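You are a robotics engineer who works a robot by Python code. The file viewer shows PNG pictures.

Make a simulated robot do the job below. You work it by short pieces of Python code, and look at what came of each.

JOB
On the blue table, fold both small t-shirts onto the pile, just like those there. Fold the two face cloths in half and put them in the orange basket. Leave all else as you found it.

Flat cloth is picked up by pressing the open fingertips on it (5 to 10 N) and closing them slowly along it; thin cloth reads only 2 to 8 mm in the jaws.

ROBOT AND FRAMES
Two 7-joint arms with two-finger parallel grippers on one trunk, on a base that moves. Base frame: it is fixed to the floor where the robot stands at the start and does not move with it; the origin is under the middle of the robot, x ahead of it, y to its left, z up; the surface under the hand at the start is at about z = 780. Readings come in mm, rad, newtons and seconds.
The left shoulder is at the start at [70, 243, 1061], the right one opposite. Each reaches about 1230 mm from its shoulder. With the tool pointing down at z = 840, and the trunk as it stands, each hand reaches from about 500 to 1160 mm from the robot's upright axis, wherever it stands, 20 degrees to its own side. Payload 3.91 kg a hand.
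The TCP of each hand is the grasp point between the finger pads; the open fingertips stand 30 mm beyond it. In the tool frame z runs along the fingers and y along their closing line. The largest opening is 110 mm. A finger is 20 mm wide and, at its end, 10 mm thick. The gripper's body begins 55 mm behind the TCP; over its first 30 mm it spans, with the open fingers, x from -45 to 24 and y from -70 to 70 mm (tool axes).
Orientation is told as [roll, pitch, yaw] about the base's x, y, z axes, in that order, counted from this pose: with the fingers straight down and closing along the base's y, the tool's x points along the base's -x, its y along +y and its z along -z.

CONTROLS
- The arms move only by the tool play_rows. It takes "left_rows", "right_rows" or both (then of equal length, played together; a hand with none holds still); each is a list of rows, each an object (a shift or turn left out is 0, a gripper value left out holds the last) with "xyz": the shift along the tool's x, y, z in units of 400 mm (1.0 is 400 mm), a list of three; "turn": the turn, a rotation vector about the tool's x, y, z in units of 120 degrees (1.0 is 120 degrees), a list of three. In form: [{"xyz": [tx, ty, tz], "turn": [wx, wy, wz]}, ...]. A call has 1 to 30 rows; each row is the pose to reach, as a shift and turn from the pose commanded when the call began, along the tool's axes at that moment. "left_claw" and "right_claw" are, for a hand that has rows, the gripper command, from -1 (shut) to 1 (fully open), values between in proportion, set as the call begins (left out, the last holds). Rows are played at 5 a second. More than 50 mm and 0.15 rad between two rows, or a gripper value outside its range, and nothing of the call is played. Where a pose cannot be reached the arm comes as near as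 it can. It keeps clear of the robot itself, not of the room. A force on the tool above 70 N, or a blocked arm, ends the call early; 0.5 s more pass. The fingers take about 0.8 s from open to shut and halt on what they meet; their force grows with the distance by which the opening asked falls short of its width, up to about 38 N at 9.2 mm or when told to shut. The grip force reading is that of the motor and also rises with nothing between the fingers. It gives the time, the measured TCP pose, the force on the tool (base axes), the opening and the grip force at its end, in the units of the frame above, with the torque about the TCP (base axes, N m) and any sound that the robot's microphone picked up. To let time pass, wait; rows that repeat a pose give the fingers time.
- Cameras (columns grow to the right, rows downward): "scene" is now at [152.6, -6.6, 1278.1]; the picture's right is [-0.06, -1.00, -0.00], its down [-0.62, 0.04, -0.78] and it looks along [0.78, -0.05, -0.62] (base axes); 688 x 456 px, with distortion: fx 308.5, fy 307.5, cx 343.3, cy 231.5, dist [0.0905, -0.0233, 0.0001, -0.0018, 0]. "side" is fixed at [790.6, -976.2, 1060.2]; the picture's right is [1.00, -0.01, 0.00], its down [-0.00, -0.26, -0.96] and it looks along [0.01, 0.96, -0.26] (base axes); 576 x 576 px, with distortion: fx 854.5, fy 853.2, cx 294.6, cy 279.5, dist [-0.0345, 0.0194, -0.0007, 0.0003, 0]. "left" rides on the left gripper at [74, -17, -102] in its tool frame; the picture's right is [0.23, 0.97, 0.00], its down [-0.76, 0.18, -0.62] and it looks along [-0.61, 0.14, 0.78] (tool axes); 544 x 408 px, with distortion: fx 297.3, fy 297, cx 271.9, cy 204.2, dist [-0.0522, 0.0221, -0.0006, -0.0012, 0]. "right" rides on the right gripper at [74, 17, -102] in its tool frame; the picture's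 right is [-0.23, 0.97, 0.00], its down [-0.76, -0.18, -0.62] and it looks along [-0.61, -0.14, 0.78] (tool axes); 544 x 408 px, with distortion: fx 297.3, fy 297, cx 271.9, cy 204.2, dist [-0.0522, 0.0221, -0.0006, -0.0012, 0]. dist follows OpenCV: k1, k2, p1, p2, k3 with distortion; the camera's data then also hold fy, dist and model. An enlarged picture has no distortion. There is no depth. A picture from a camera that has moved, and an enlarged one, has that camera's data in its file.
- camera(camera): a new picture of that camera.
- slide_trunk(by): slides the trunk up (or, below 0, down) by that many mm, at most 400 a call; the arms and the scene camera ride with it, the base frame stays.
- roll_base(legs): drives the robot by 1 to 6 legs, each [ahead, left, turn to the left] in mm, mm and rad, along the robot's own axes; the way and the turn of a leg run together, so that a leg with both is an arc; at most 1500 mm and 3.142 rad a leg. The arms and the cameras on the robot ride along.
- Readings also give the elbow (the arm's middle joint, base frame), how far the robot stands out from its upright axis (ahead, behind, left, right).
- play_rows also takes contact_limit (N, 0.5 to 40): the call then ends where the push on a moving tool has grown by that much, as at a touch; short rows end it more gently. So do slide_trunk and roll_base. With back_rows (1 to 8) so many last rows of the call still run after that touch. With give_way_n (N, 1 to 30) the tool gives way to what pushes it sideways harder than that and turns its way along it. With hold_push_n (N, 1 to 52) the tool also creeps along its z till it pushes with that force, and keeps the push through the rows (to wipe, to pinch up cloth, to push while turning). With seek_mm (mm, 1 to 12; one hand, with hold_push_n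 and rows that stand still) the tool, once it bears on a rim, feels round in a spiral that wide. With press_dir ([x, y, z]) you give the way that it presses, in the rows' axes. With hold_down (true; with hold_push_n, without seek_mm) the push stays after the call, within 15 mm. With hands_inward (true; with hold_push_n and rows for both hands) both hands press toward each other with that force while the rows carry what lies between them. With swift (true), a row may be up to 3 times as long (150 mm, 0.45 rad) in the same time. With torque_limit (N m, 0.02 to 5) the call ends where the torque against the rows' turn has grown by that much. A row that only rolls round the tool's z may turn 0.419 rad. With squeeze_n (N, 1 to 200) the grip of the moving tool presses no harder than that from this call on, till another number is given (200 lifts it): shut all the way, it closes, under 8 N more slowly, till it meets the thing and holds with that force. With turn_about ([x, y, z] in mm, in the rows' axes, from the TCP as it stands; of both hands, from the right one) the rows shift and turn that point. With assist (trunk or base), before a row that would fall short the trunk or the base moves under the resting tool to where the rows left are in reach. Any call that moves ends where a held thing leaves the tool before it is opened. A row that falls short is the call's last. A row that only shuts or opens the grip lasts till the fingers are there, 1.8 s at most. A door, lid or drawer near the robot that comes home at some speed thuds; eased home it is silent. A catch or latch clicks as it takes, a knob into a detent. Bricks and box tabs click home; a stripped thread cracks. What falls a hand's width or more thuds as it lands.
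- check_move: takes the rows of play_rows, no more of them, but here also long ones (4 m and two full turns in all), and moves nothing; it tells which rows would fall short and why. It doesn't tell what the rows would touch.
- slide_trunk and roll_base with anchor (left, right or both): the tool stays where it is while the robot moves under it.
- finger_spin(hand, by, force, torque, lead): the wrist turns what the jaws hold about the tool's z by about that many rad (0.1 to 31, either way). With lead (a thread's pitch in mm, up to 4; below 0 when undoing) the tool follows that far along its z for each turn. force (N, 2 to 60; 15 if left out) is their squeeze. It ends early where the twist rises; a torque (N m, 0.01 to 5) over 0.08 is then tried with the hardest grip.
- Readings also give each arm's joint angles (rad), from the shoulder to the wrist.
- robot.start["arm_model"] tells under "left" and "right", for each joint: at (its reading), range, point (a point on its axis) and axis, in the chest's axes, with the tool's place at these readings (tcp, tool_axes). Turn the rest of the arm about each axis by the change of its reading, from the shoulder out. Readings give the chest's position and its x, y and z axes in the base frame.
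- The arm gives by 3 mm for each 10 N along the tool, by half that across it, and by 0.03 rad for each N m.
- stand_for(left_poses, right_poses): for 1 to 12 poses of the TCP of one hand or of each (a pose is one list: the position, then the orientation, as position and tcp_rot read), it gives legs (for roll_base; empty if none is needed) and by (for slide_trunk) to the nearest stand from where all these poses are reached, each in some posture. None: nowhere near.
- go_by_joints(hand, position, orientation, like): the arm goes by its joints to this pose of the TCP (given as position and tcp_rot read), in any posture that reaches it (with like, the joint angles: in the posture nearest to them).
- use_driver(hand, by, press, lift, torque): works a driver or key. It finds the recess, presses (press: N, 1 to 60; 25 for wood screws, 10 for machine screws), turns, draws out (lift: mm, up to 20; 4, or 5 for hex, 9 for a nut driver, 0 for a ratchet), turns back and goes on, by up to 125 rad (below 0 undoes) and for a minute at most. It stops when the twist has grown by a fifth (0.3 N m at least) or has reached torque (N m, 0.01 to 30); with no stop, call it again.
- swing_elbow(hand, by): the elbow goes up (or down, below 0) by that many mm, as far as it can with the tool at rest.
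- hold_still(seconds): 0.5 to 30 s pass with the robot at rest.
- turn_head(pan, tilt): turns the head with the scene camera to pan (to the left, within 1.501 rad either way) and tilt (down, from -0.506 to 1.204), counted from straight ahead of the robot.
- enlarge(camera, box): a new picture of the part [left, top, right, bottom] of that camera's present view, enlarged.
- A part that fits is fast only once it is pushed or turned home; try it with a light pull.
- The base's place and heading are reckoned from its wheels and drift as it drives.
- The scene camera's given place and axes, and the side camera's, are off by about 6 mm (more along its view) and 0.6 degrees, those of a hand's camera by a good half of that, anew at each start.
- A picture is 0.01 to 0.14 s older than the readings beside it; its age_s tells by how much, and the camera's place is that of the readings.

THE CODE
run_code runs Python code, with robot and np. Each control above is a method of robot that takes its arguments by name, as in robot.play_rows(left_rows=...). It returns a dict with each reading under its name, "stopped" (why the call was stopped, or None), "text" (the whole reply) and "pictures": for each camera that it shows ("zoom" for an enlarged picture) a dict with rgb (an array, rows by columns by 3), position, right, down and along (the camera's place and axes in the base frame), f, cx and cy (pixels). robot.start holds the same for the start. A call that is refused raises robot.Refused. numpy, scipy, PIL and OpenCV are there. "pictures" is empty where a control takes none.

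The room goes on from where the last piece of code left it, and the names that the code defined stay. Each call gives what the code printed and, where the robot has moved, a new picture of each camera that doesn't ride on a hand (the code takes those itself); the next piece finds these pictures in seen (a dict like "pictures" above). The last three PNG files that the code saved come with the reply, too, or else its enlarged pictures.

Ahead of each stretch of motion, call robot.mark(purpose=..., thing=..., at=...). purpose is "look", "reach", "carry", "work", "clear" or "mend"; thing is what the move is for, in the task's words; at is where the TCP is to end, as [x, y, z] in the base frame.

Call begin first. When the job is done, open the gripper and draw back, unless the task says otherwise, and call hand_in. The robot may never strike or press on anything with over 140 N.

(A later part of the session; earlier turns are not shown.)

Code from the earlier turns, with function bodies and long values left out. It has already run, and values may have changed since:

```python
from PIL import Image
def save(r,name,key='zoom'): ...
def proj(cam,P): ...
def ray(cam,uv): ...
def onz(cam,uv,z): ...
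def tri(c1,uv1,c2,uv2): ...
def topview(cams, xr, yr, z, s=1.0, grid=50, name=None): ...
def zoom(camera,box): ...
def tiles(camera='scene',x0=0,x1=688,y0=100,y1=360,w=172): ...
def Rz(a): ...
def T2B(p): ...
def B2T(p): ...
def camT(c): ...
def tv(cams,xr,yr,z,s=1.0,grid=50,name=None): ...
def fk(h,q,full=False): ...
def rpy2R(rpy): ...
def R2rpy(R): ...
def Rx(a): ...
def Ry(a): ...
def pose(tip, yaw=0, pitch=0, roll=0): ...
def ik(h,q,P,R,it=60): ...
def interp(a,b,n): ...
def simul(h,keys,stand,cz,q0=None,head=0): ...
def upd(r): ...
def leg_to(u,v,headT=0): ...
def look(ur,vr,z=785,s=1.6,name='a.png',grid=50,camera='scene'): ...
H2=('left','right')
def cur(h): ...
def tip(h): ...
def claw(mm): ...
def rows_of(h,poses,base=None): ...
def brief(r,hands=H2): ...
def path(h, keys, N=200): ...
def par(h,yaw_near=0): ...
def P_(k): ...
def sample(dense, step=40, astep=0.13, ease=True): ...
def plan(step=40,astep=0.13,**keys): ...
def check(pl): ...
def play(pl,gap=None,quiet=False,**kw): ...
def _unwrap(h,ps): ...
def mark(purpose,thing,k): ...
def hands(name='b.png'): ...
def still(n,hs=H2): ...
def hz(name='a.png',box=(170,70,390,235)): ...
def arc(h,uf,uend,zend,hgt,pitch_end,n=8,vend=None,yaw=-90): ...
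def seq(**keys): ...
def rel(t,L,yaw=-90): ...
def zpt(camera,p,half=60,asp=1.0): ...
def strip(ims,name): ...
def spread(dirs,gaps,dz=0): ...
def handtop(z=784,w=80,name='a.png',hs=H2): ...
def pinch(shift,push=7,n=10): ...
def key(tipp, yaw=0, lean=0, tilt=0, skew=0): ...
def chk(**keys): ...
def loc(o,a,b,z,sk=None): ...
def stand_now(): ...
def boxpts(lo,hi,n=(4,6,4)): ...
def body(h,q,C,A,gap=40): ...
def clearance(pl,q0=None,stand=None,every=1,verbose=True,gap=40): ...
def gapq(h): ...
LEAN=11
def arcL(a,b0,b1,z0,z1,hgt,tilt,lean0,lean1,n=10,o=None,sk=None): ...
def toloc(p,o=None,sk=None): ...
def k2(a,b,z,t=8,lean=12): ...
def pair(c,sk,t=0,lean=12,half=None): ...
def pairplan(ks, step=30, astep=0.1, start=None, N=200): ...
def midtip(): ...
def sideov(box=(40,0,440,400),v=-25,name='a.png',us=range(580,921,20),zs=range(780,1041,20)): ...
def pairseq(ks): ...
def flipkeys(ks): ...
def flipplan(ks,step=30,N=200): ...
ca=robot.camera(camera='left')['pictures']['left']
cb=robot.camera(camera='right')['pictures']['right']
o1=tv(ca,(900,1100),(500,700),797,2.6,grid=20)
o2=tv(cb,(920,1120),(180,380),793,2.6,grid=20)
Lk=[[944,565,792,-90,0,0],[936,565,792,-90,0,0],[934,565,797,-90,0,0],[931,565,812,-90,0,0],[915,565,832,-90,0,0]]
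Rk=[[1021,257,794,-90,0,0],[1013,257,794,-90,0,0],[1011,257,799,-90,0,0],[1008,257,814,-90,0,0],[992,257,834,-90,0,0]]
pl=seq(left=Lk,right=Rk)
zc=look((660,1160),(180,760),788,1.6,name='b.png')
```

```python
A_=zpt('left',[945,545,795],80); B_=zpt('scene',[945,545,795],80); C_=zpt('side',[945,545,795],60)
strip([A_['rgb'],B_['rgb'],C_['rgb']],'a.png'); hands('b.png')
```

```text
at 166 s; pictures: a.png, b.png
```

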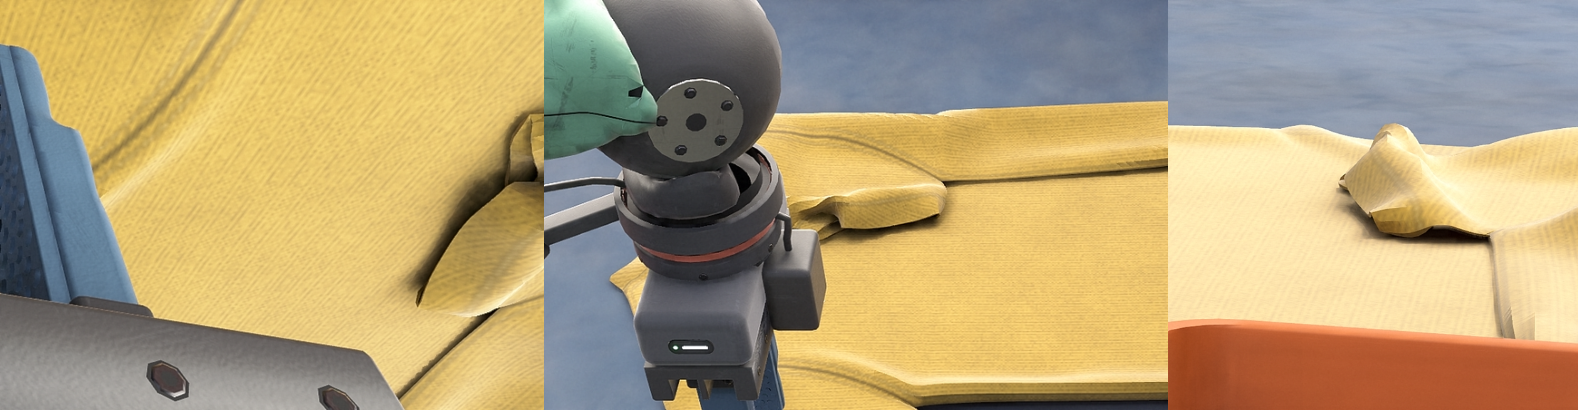

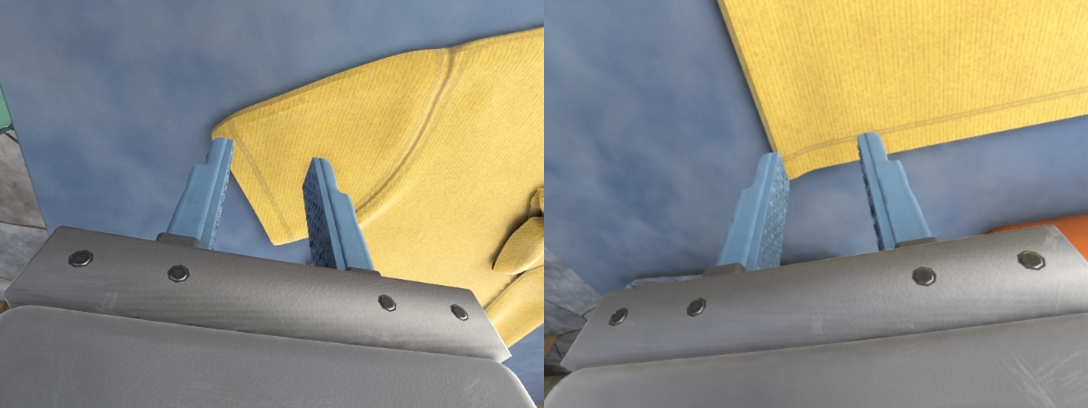

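```python
mark('mend','yellow t-shirt, flatten the far cuff',[957,552,789,-90])
pl=plan(step=35,left=[[860,558,845,-90,0,0],[955,552,836,-90,0,0],[966,552,815,-90,0,0]])
pl['left']+=[P_([u,552,z,-90,0,0]) for u,z in ((964,803),(960,794),(956,789),(953,789),(951,797),(948,815),(925,835),(885,842),(845,842),(805,838),(765,828),(740,818),(735,810))]
for i,v in zip(range(-6,0),(554,555,556,557,558,558)): pl['left'][i][0][1]=v
r=play(pl)
A_=zpt('left',[945,545,795],80); B_=zpt('scene',[945,545,795],80); C_=zpt('side',[945,545,795],60)
strip([A_['rgb'],B_['rgb'],C_['rgb']],'b.png'); handtop(785,70)
```

```text
t 171.0 stopped: None
  left tip [736.4 558.2 809.4] z [-0. -0. -1.] F [-1.1  0.3  0.1] gap 39.5 gripF 0.0 q [ 1.64  0.74 -1.97  1.88  1.5  -1.21 -0.42]
  > left joints allow a turn about the tool's z of: [2.443, -3.491]
at 171 s; pictures: scene, side, b.png, a.png
```

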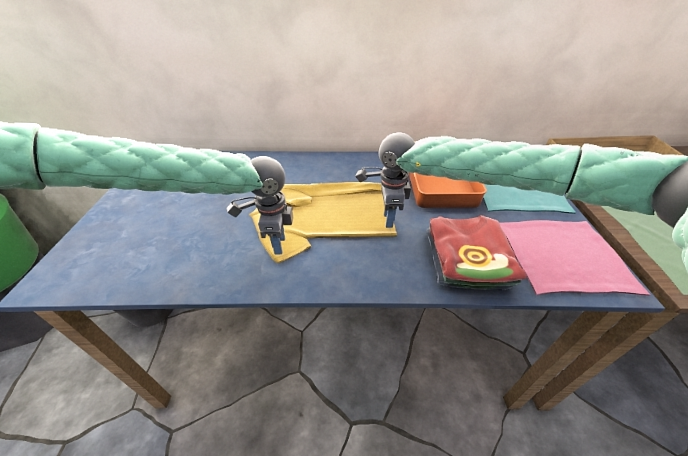

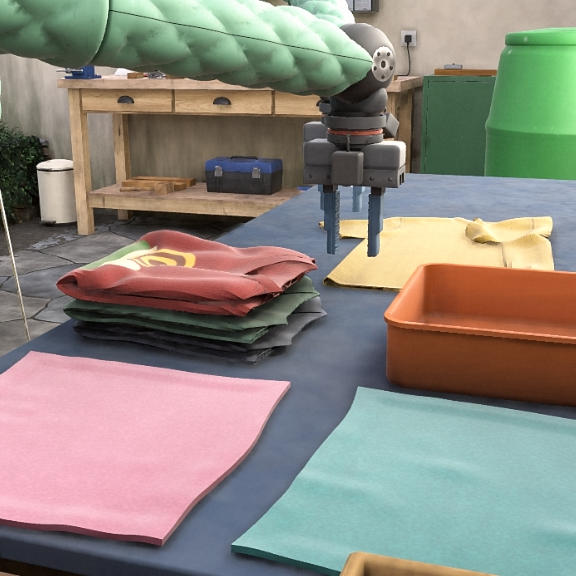

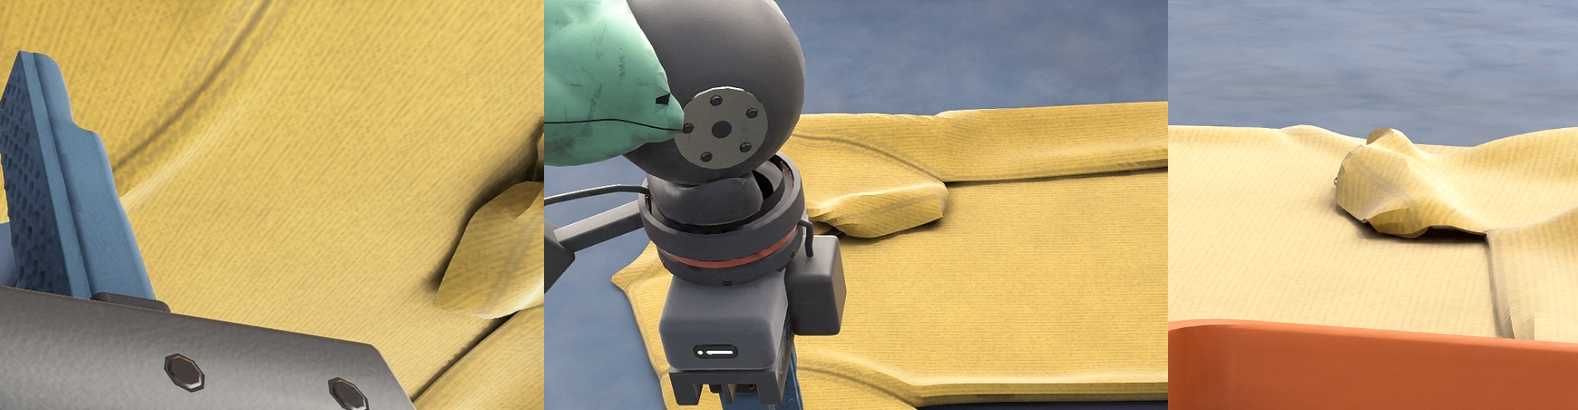

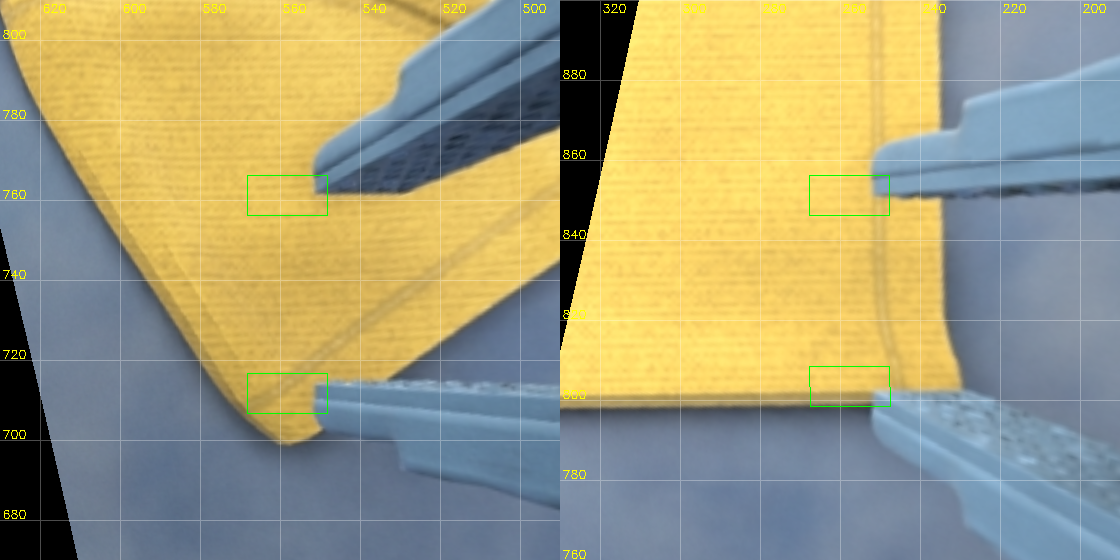

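```python
pl=plan(step=14,left=[[735,558,799,-90,0,0],[735,558,787,-90,0,0]],right=[[828,255,800,-90,0,0],[828,255,787,-90,0,0]])
mark('work','yellow t-shirt, pinch the near side',[751,558,782,-90])
r=play(pl,quiet=True)
r=upd(robot.play_rows(**still(4),hold_push_n=7)); brief(r)
r=pinch({'left':[16,0],'right':[15,0]})
hz('b.png')
if min(gapq(h) for h in H2)>2:
    pl=plan(step=20,astep=0.08,left=arc('left',851,947,818,80,45,vend=563),right=arc('right',872,897,802,22,45,vend=256))
    check(pl); clearance(pl,gap=4)
```

```text
t 173.4 stopped: None
  left tip [735.1 557.6 782.4] z [-0. -0. -1.] F [-0.4  0.8  6.9] gap 39.5 gripF 0.1 q [ 1.6   0.73 -1.98  1.87  1.46 -1.19 -0.42]
  right tip [828.  255.3 782.7] z [ 0.01  0.   -1.  ] F [-0.7 -1.5  8.5] gap 37.7 gripF 0.1 q [ 1.36  0.63 -1.64  1.62 -1.76  1.38 -0.55]
  > left joints allow a turn about the tool's z of: [2.443, -3.491]
  > right joints allow a turn about the tool's z of: [3.665, -2.443]
mid 176.0 [6.5, 3.4]
t 176.8 stopped: None
  left tip [750.6 557.9 782.5] z [-0.   -0.01 -1.  ] F [-1.  -0.1  5.9] gap 2.1 gripF 37.8 q [ 1.59  0.72 -1.97  1.83  1.48 -1.19 -0.45]
  right tip [843.3 255.3 782.7] z [ 0.  0. -1.] F [-1.5  0.2  8.5] gap 3.4 gripF 38.3 q [ 1.36  0.61 -1.63  1.58 -1.75  1.38 -0.58]
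  > left joints allow a turn about the tool's z of: [2.443, -3.491]
  > right joints allow a turn about the tool's z of: [3.665, -2.269]
17 rows; check: left hand would fall short: row 17 (row 17: joint 3, 6 at its end (1 is at the shoulder); short by 8.0 mm and 0.035 rad; no clear posture reaches the last pose from here; it does with the base 100.0 mm ahead and 0.0 to the left; it does with the tool turned by [-0.157, -0.506, 0.0] rad about the base axes; with assist the robot looks for a place from which the rows are in reach)
  closest (16, 154, 'body', 'camera') end (16, 154, 'body', 'camera') max ik err 14 lowest body z 814 {'left': array([ 1.37, -0.04, -1.94,  0.05,  2.01, -1.99, -1.46]), 'right': array([ 1.41,  0.2 , -1.85,  0.66, -1.07,  1.97, -1.09])}
at 177 s; pictures: scene, side, b.png
```

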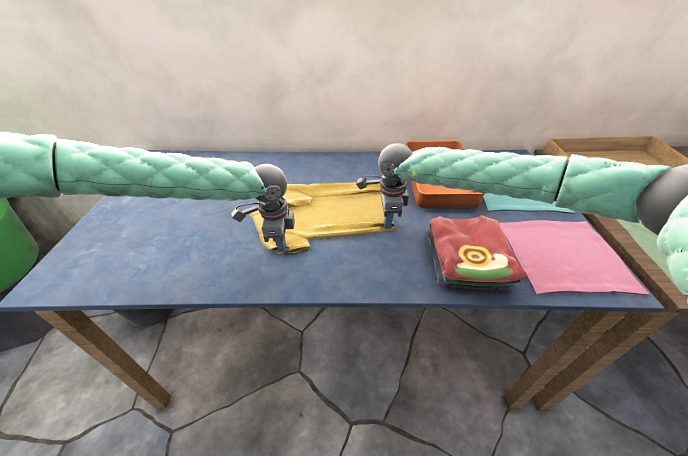

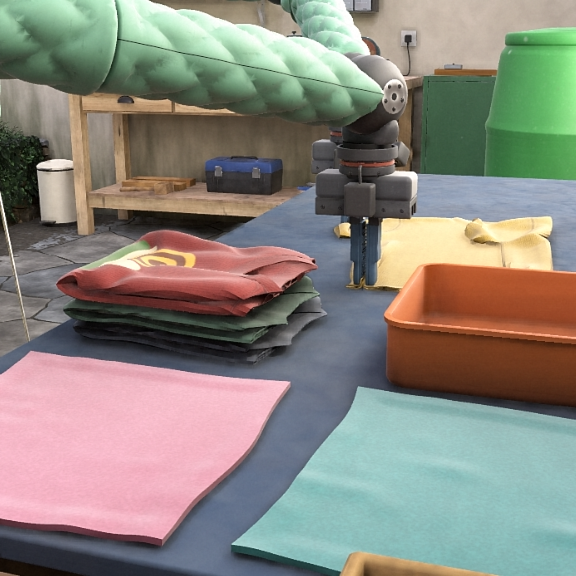

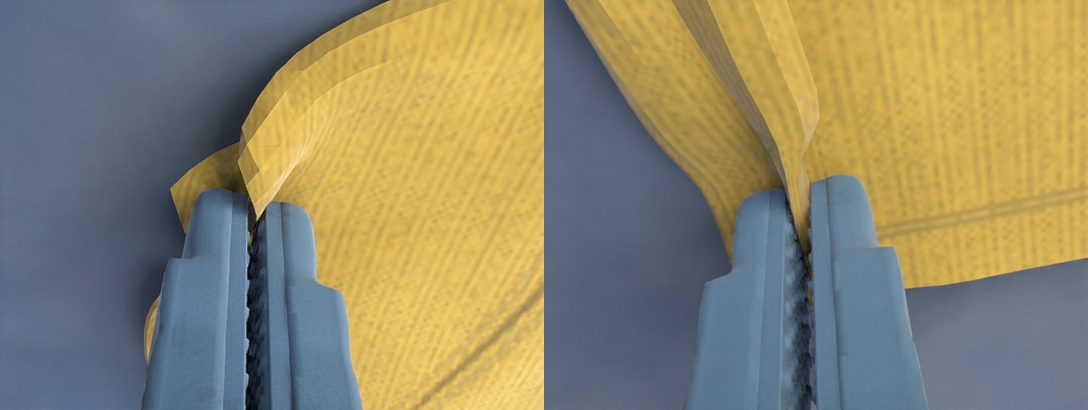

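```python
pl=plan(step=20,astep=0.08,left=arc('left',851,946,818,80,30,vend=563),right=arc('right',872,897,802,22,32,vend=256))
check(pl); out,q=clearance(pl,gap=4)
if max(o[4] for o in out)<2:
    mark('work','yellow t-shirt, fold the near side over',[946,563,818,-90,30])
    r=play(pl)
    zc=look((760,1160),(180,760),788,1.6,name='b.png')
    strip([zc['rgb'],zoom('side',[380,150,576,300])['rgb']],'a.png'); hands('c.png')
```

```text
16 rows; check: every row is in reach
  closest (5, 155, 'body', 'camera') end (15, 158, 'body', 'camera') max ik err 0 lowest body z 838 {'left': array([ 1.45,  0.27, -1.8 ,  0.73,  1.92, -1.79, -1.12]), 'right': array([ 1.42,  0.33, -1.75,  0.93, -1.23,  1.77, -0.97])}
t 181.0 stopped: None
  left tip [946.  562.1 816.4] z [-0.5   0.   -0.87] F [-0.2 -0.4 -0.1] gap 2.1 gripF 38.1 q [ 1.5   0.31 -1.87  0.82  1.98 -1.74 -1.08]
  right tip [897.2 256.  798.2] z [-0.53 -0.   -0.85] F [-0.4  0.2  0.8] gap 3.1 gripF 37.8 q [ 1.36  0.36 -1.59  0.99 -1.36  1.83 -0.91]
  > left joints allow a turn about the tool's z of: [1.92, -4.189]
  > right joints allow a turn about the tool's z of: [4.014, -1.92]
at 181 s; pictures: scene, side, b.png, a.png, c.png
```

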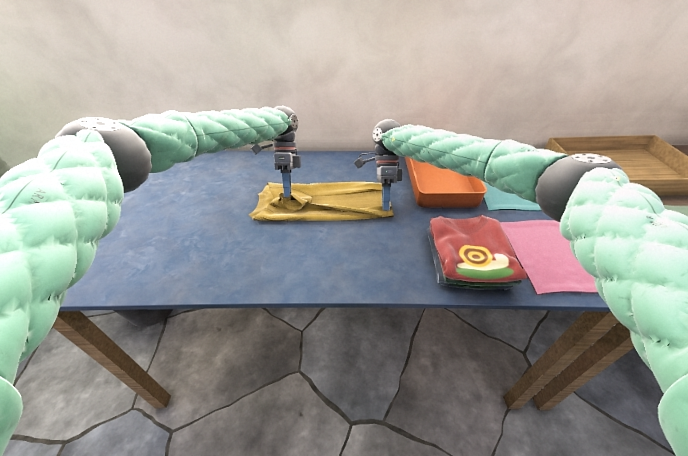

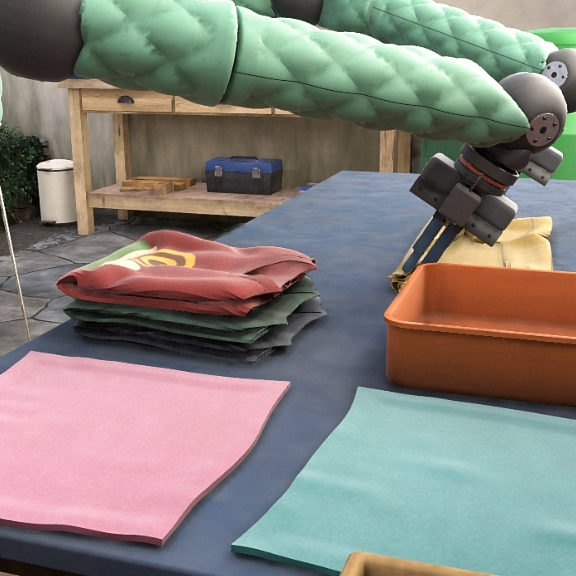

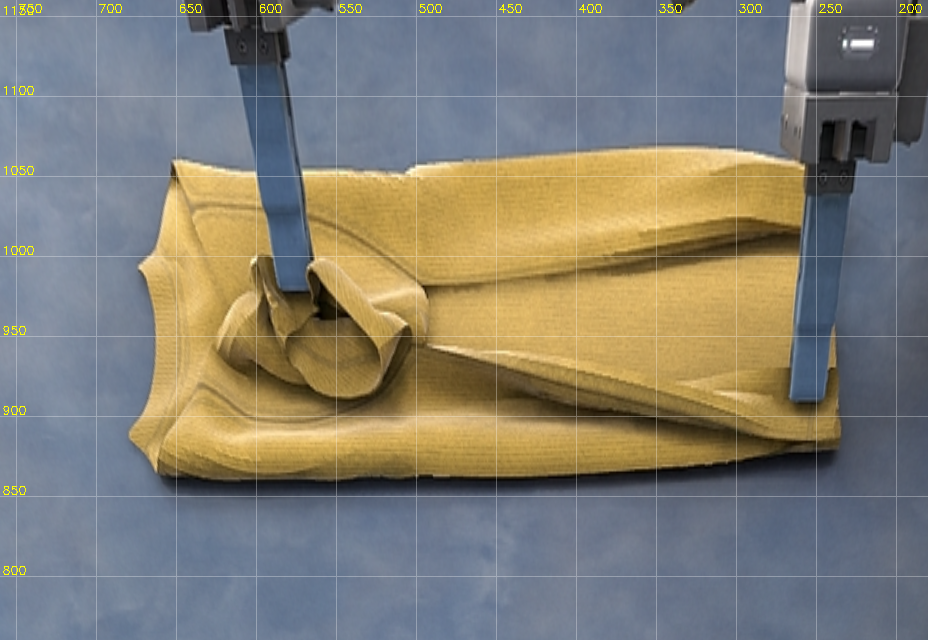

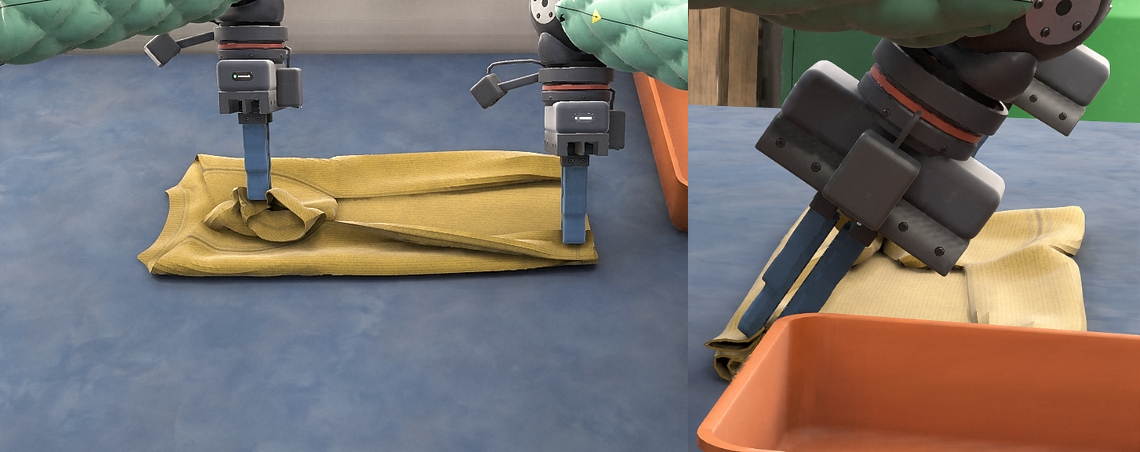

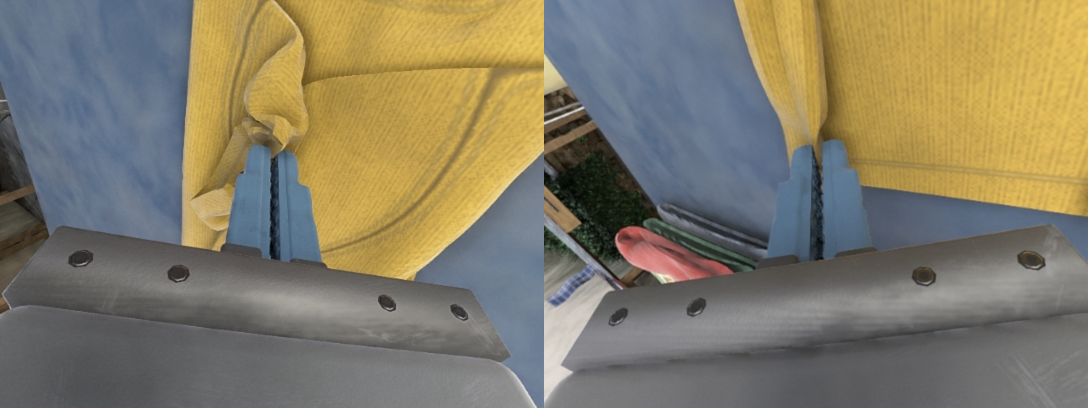

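```python
tl,tr=tip('left'),tip('right')
KLf=[(946,821,28),(943,826,22),(939,827,15),(935,825,8),(931,819,2),(928,809,0),(930,803,0),(945,803,0),(962,804,0),(980,806,0),(998,809,0),(1013,813,0),(1020,828,0),(1015,850,0),(1000,872,0)]
KRt=[(898,802,31),(899,805,27),(900,805,21),(901,804,14),(902,803,7),(904,802,1),(910,800,0),(922,798,0),(936,797,0),(950,797,0),(962,799,0),(970,806,0),(972,822,0),(962,842,0),(945,855,0)]
pl=seq(left=[[u,556,z,-90,p,0] for u,z,p in KLf],right=[[u,tr[1],z,-90,p,0] for u,z,p in KRt]); check(pl)
mark('clear','yellow t-shirt',[1000,556,872,-90,0])
r=play(pl,gap={'left':76,'right':30})
zc=look((760,1160),(180,760),790,1.6,name='b.png')
strip([zc['rgb'],zoom('side',[380,150,576,300])['rgb']],'a.png'); hands('c.png')
```

```text
15 rows; check: every row is in reach
t 184.5 stopped: None
  left tip [999.6 556.  872.3] z [ 0.  0. -1.] F [-0.   0.1  0.2] gap 76.2 gripF 0.0 q [ 1.63  0.44 -1.88  1.14  1.73 -1.33 -0.9 ]
  right tip [945.1 255.  855.4] z [ 0.  0. -1.] F [ 0.3 -0.4  0.6] gap 30.2 gripF 0.1 q [ 1.46  0.51 -1.6   1.32 -1.66  1.46 -0.75]
  > left joints allow a turn about the tool's z of: [1.92, -4.014]
  > right joints allow a turn about the tool's z of: [3.665, -2.094]
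at 184 s; pictures: scene, side, b.png, a.png, c.png
```

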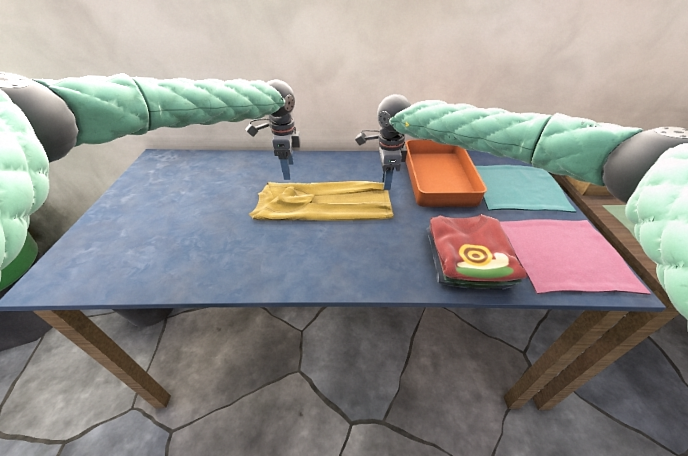

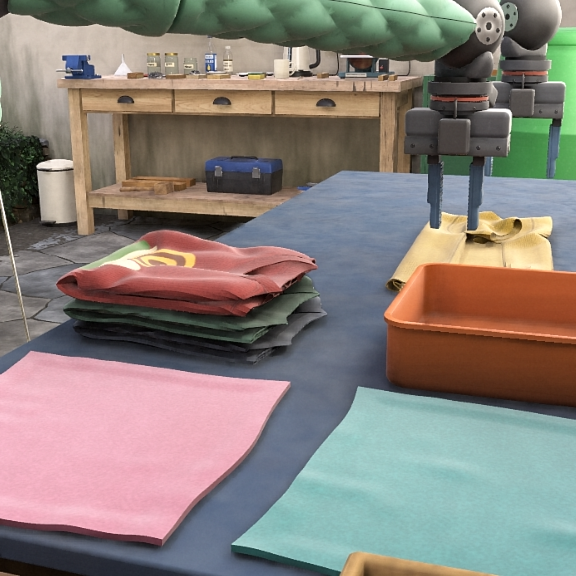

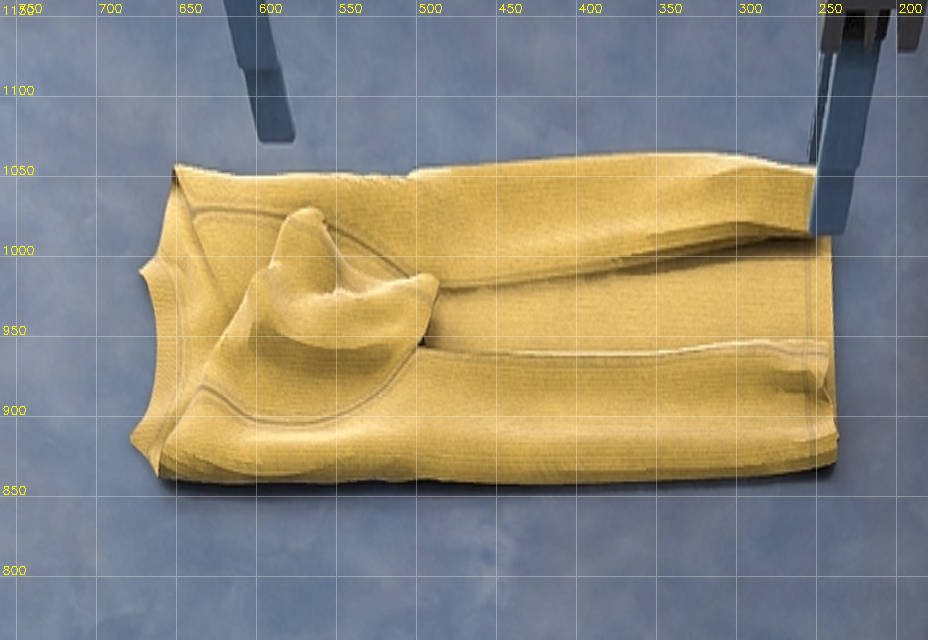

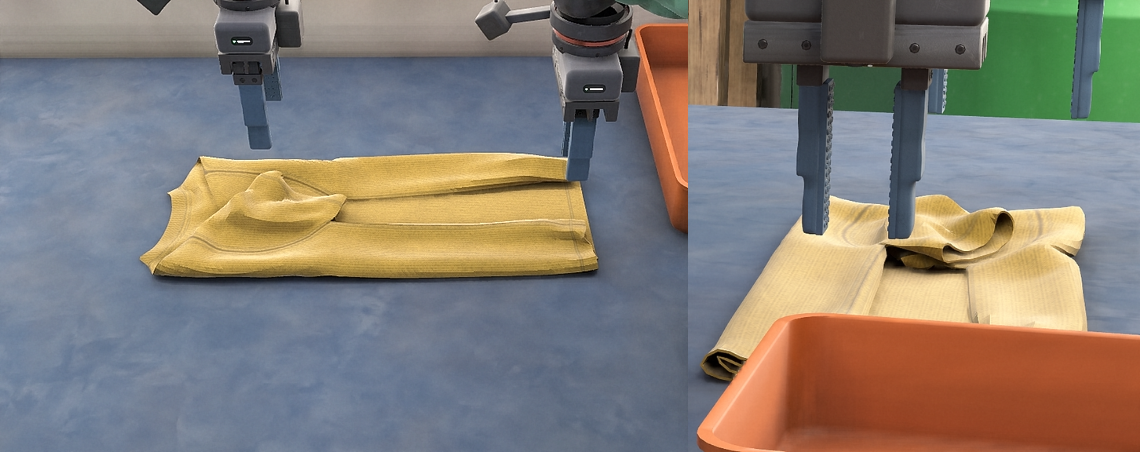

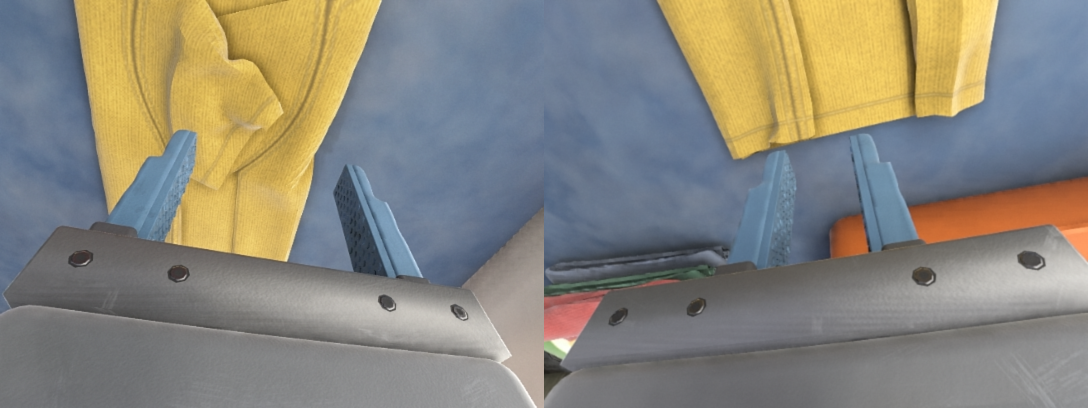

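```python
O=(964,238); SK=2.0
mark('reach','yellow t-shirt, hem of the strip',key(loc(O,60,33,786),-180,LEAN,0,SK))
r=upd(robot.roll_base(legs=[leg_to(185,420)],anchor='both')); brief(r); print(B2T(list(r['robot x, y, heading'][:2])+[0]),np.degrees(r['robot x, y, heading'][2]))
zc=look((760,1160),(180,760),790,1.6,name='b.png')
```

```text
t 188.9 stopped: None
  left tip [997.7 555.  871.8] z [ 0.  0. -1.] F [-0.4  0.4  0.3] gap 76.2 gripF 0.1 q [ 1.69  0.61 -1.92  1.68  1.62 -1.28 -0.54]
  right tip [943.1 254.2 854.5] z [ 0.  0. -1.] F [ 0.  -0.4  0.4] gap 30.2 gripF 0.1 q [ 1.43  0.76 -1.61  1.83 -1.72  1.46 -0.49]
[180.04743318 418.30157997   0.        ] -17.704395869542438
at 189 s; pictures: scene, side, b.png
```

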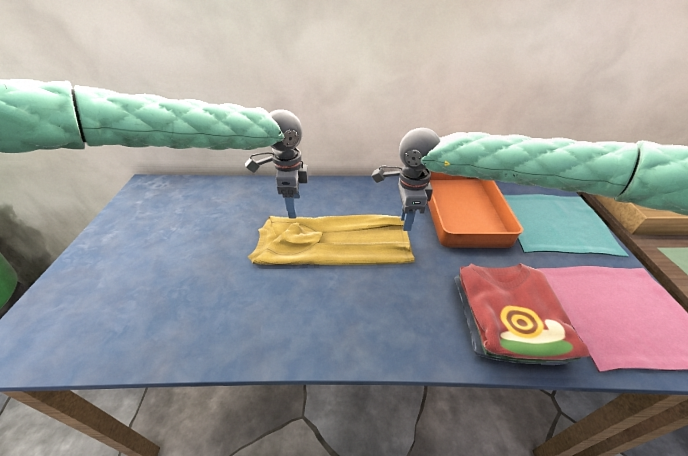

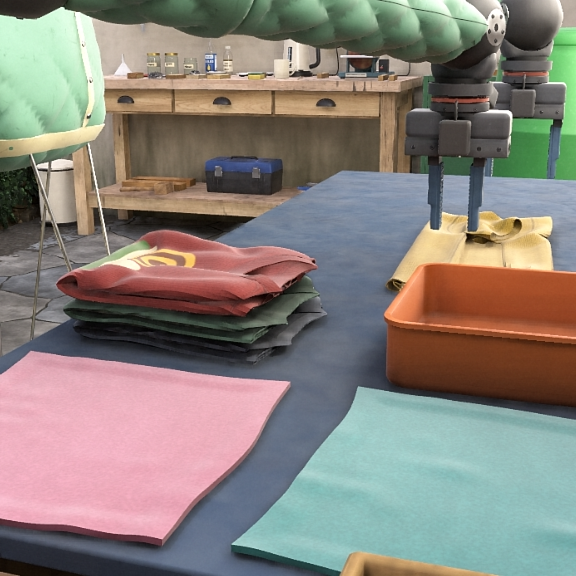

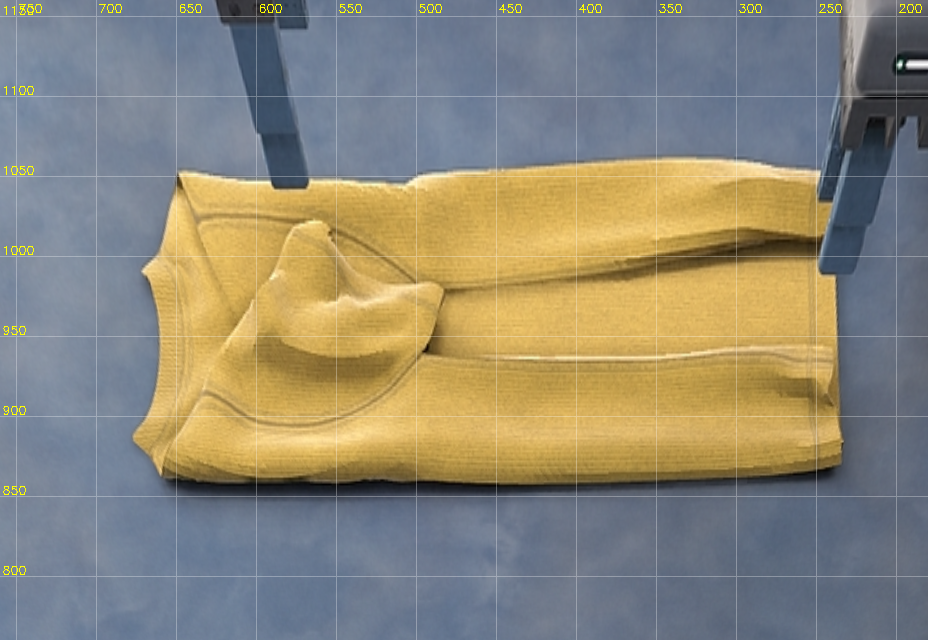

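```python
O=(962,237)
pl=plan(left=[[1025,420,872,-135,6,0],key(loc(O,66,42,848),-180,LEAN,0,SK),key(loc(O,66,35,825),-180,LEAN,0,SK)],
        right=[[903,262,858,-140,-7,0],key(loc(O,-59,33,838),-180,-LEAN,0,SK),key(loc(O,-59,33,825),-180,-LEAN,0,SK)])
out,q=clearance(pl); check(pl)
if min(o[1] for o in out)>10:
    r=play(pl,gap=42)
    handtop(792,70); hands('b.png')
```

```text
closest (12, 30, 'body', 'camera') end (14, 32, 'body', 'camera') max ik err 0 lowest body z 900 {'left': array([ 1.46,  0.1 , -1.72,  1.14,  1.7 , -1.48, -2.08]), 'right': array([ 1.35,  0.8 , -1.61,  1.98, -1.98,  1.38,  1.2 ])}
15 rows; check: every row is in reach
t 193.1 stopped: None
  left tip [1027.6  275.6  824.5] z [-0.19 -0.01 -0.98] F [-0.6  0.1  0.5] gap 41.1 gripF 0.0 q [ 1.51  0.11 -1.78  1.18  1.76 -1.43 -2.07]
  right tip [902.6 269.3 824.9] z [ 0.19  0.01 -0.98] F [-0.4  0.1  0.1] gap 42.1 gripF 0.1 q [ 1.28  0.8  -1.53  2.   -2.01  1.44  1.2 ]
  > left joints allow a turn about the tool's z of: [0.873, -5.411]
  > right joints allow a turn about the tool's z of: [1.92, -4.363]
at 193 s; pictures: scene, side, a.png, b.png
```

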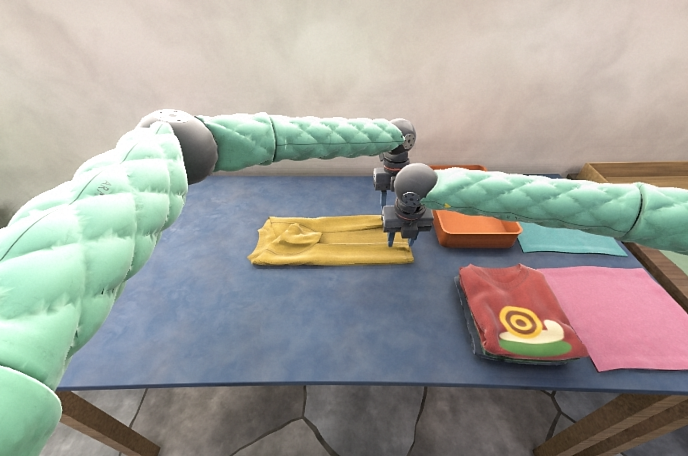

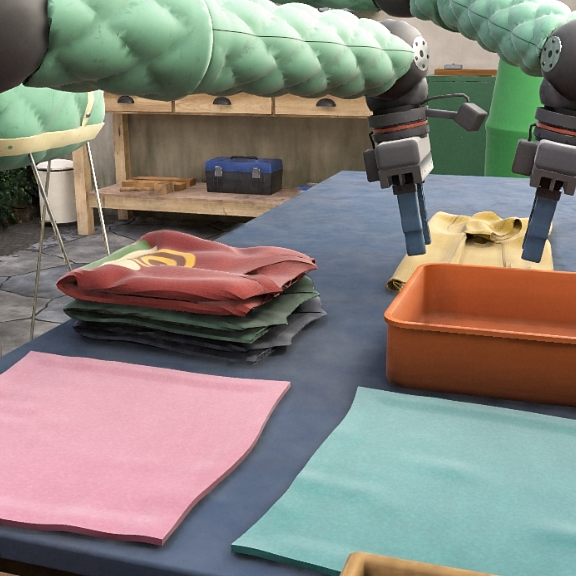

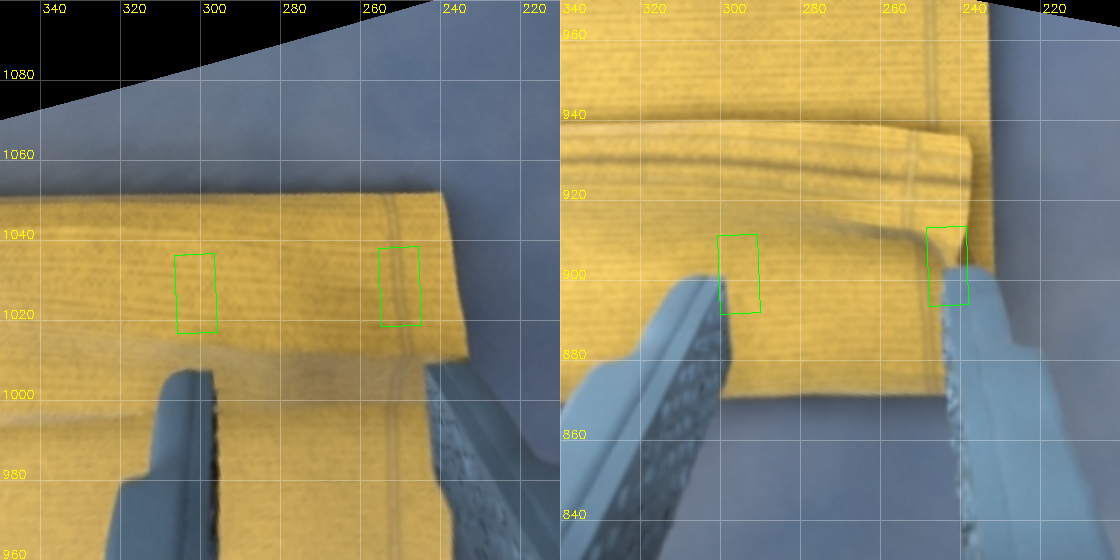

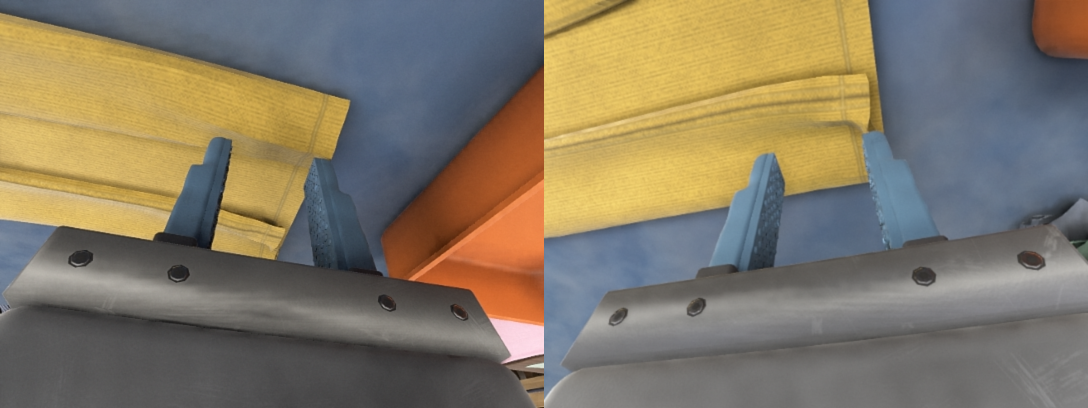

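```python
ax=Rz(np.radians(SK))[:2,1]
pl=plan(step=16,left=[key(loc(O,66,33,794),-180,LEAN,0,SK)],right=[key(loc(O,-59,36,794),-180,-LEAN,0,SK)])
mark('work','yellow t-shirt, pinch the hem',key(loc(O,66,50,786),-180,LEAN,0,SK))
r=play(pl,quiet=True)
r=upd(robot.play_rows(**still(5),hold_push_n=8)); brief(r)
r=pinch({'left':ax*17,'right':ax*17},push=8)
hz('b.png',(140,40,420,250))
aL,bL,_=toloc(tip('left')); aR,bR,_=toloc(tip('right')); print(aL,bL,aR,bR)
Lk=arcL(aL,bL,368,786,824,126,-42,11,15); Rk=arcL(aR,bR,367,787,824,126,-42,-11,-15)
pl=plan(step=26,astep=0.08,left=Lk,right=Rk)
out,q=clearance(pl,gap=6); check(pl)
```

```text
t 195.8 stopped: None
  left tip [1024.7  272.4  786.4] z [-0.19 -0.   -0.98] F [-1.3  0.   6.9] gap 41.1 gripF 0.1 q [ 1.46  0.1  -1.79  1.15  1.73 -1.4  -2.08]
  right tip [903.1 271.  786.3] z [ 0.19  0.01 -0.98] F [-0.7 -0.5  7.4] gap 42.1 gripF 0.4 q [ 1.24  0.78 -1.54  1.97 -2.06  1.4   1.19]
  > left joints allow a turn about the tool's z of: [0.873, -5.411]
  > right joints allow a turn about the tool's z of: [1.92, -4.363]
mid 198.4 [6.5, 11.4]
t 199.0 stopped: None
  left tip [1023.8  289.5  786.1] z [-0.19 -0.01 -0.98] F [-0.5  0.3  8.5] gap 4.2 gripF 27.8 q [ 1.46  0.13 -1.78  1.17  1.72 -1.41 -2.08]
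  right tip [903.9 288.3 786.2] z [ 0.2   0.01 -0.98] F [-0.2  0.4  7.9] gap 6.2 gripF 32.9 q [ 1.23  0.76 -1.54  1.97 -2.07  1.41  1.22]
  > left joints allow a turn about the tool's z of: [0.873, -5.411]
  > right joints allow a turn about the tool's z of: [1.92, -4.363]
63.6 50.3 -56.3 53.3
  closest (19, 19, 'forearm', 'wrist') end (19, 19, 'forearm', 'wrist') max ik err 0 lowest body z 831 {'left': array([ 1.11,  0.74, -1.25,  1.39,  2.01, -1.35, -2.72]), 'right': array([ 1.65, -0.18, -2.1 ,  1.42, -1.71,  1.76,  1.46])}
20 rows; check: every row is in reach
at 199 s; pictures: scene, side, b.png
```

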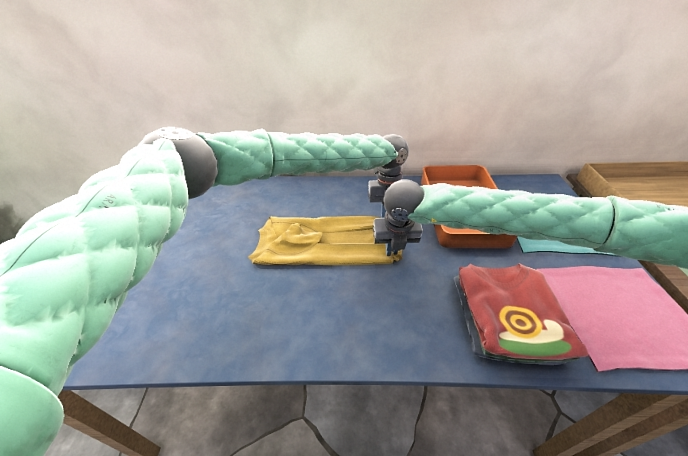

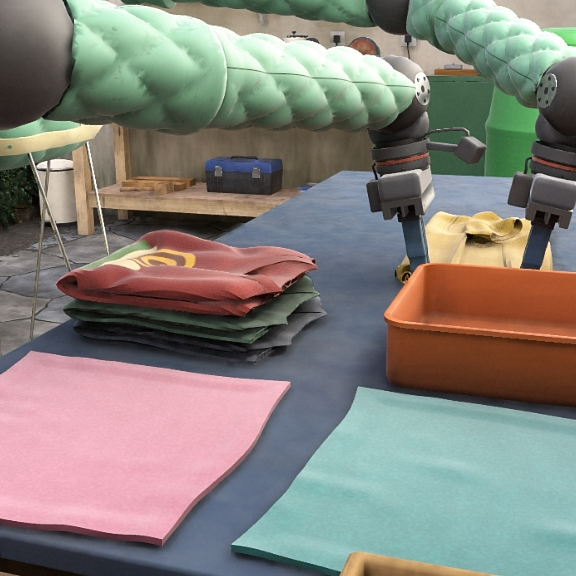

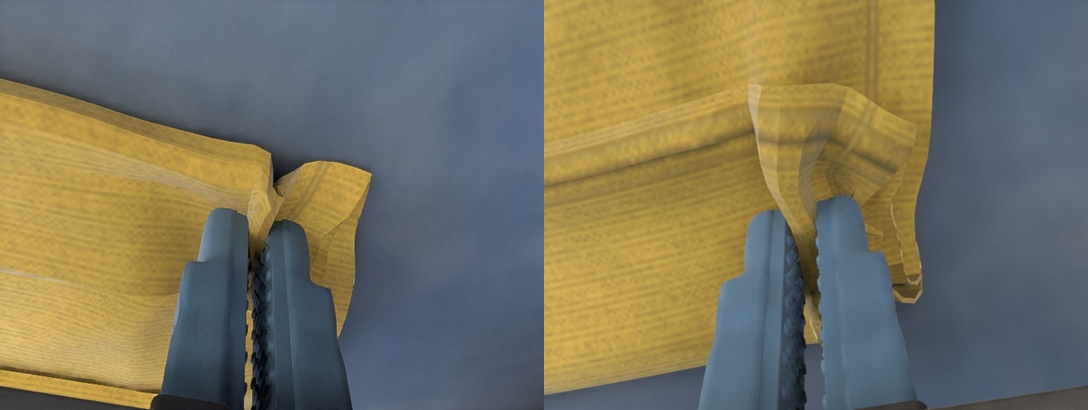

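```python
mark('work','yellow t-shirt, fold the hem up to the neck',Lk[-1])
r=play(pl)
hands('a.png')
zc=look((800,1160),(330,750),800,1.8,name='c.png')
strip([zc['rgb'],zoom('side',[400,150,576,280])['rgb']],'b.png')
```

```text
t 204.1 stopped: None
  left tip [1012.7  606.8  820.4] z [-0.24 -0.65 -0.72] F [-0.5 -0.7  0.2] gap 3.9 gripF 26.9 q [ 1.24  0.78 -1.45  1.43  2.11 -1.25 -2.75]
  right tip [893.1 602.  819.6] z [ 0.28 -0.64 -0.72] F [ 0.  -0.1  0.3] gap 5.7 gripF 29.6 q [ 1.65 -0.16 -2.08  1.45 -1.71  1.77  1.48]
  > left joints allow a turn about the tool's z of: [0.175, -6.109]
  > right joints allow a turn about the tool's z of: [1.571, -4.363]
at 204 s; pictures: scene, side, a.png, c.png, b.png
```

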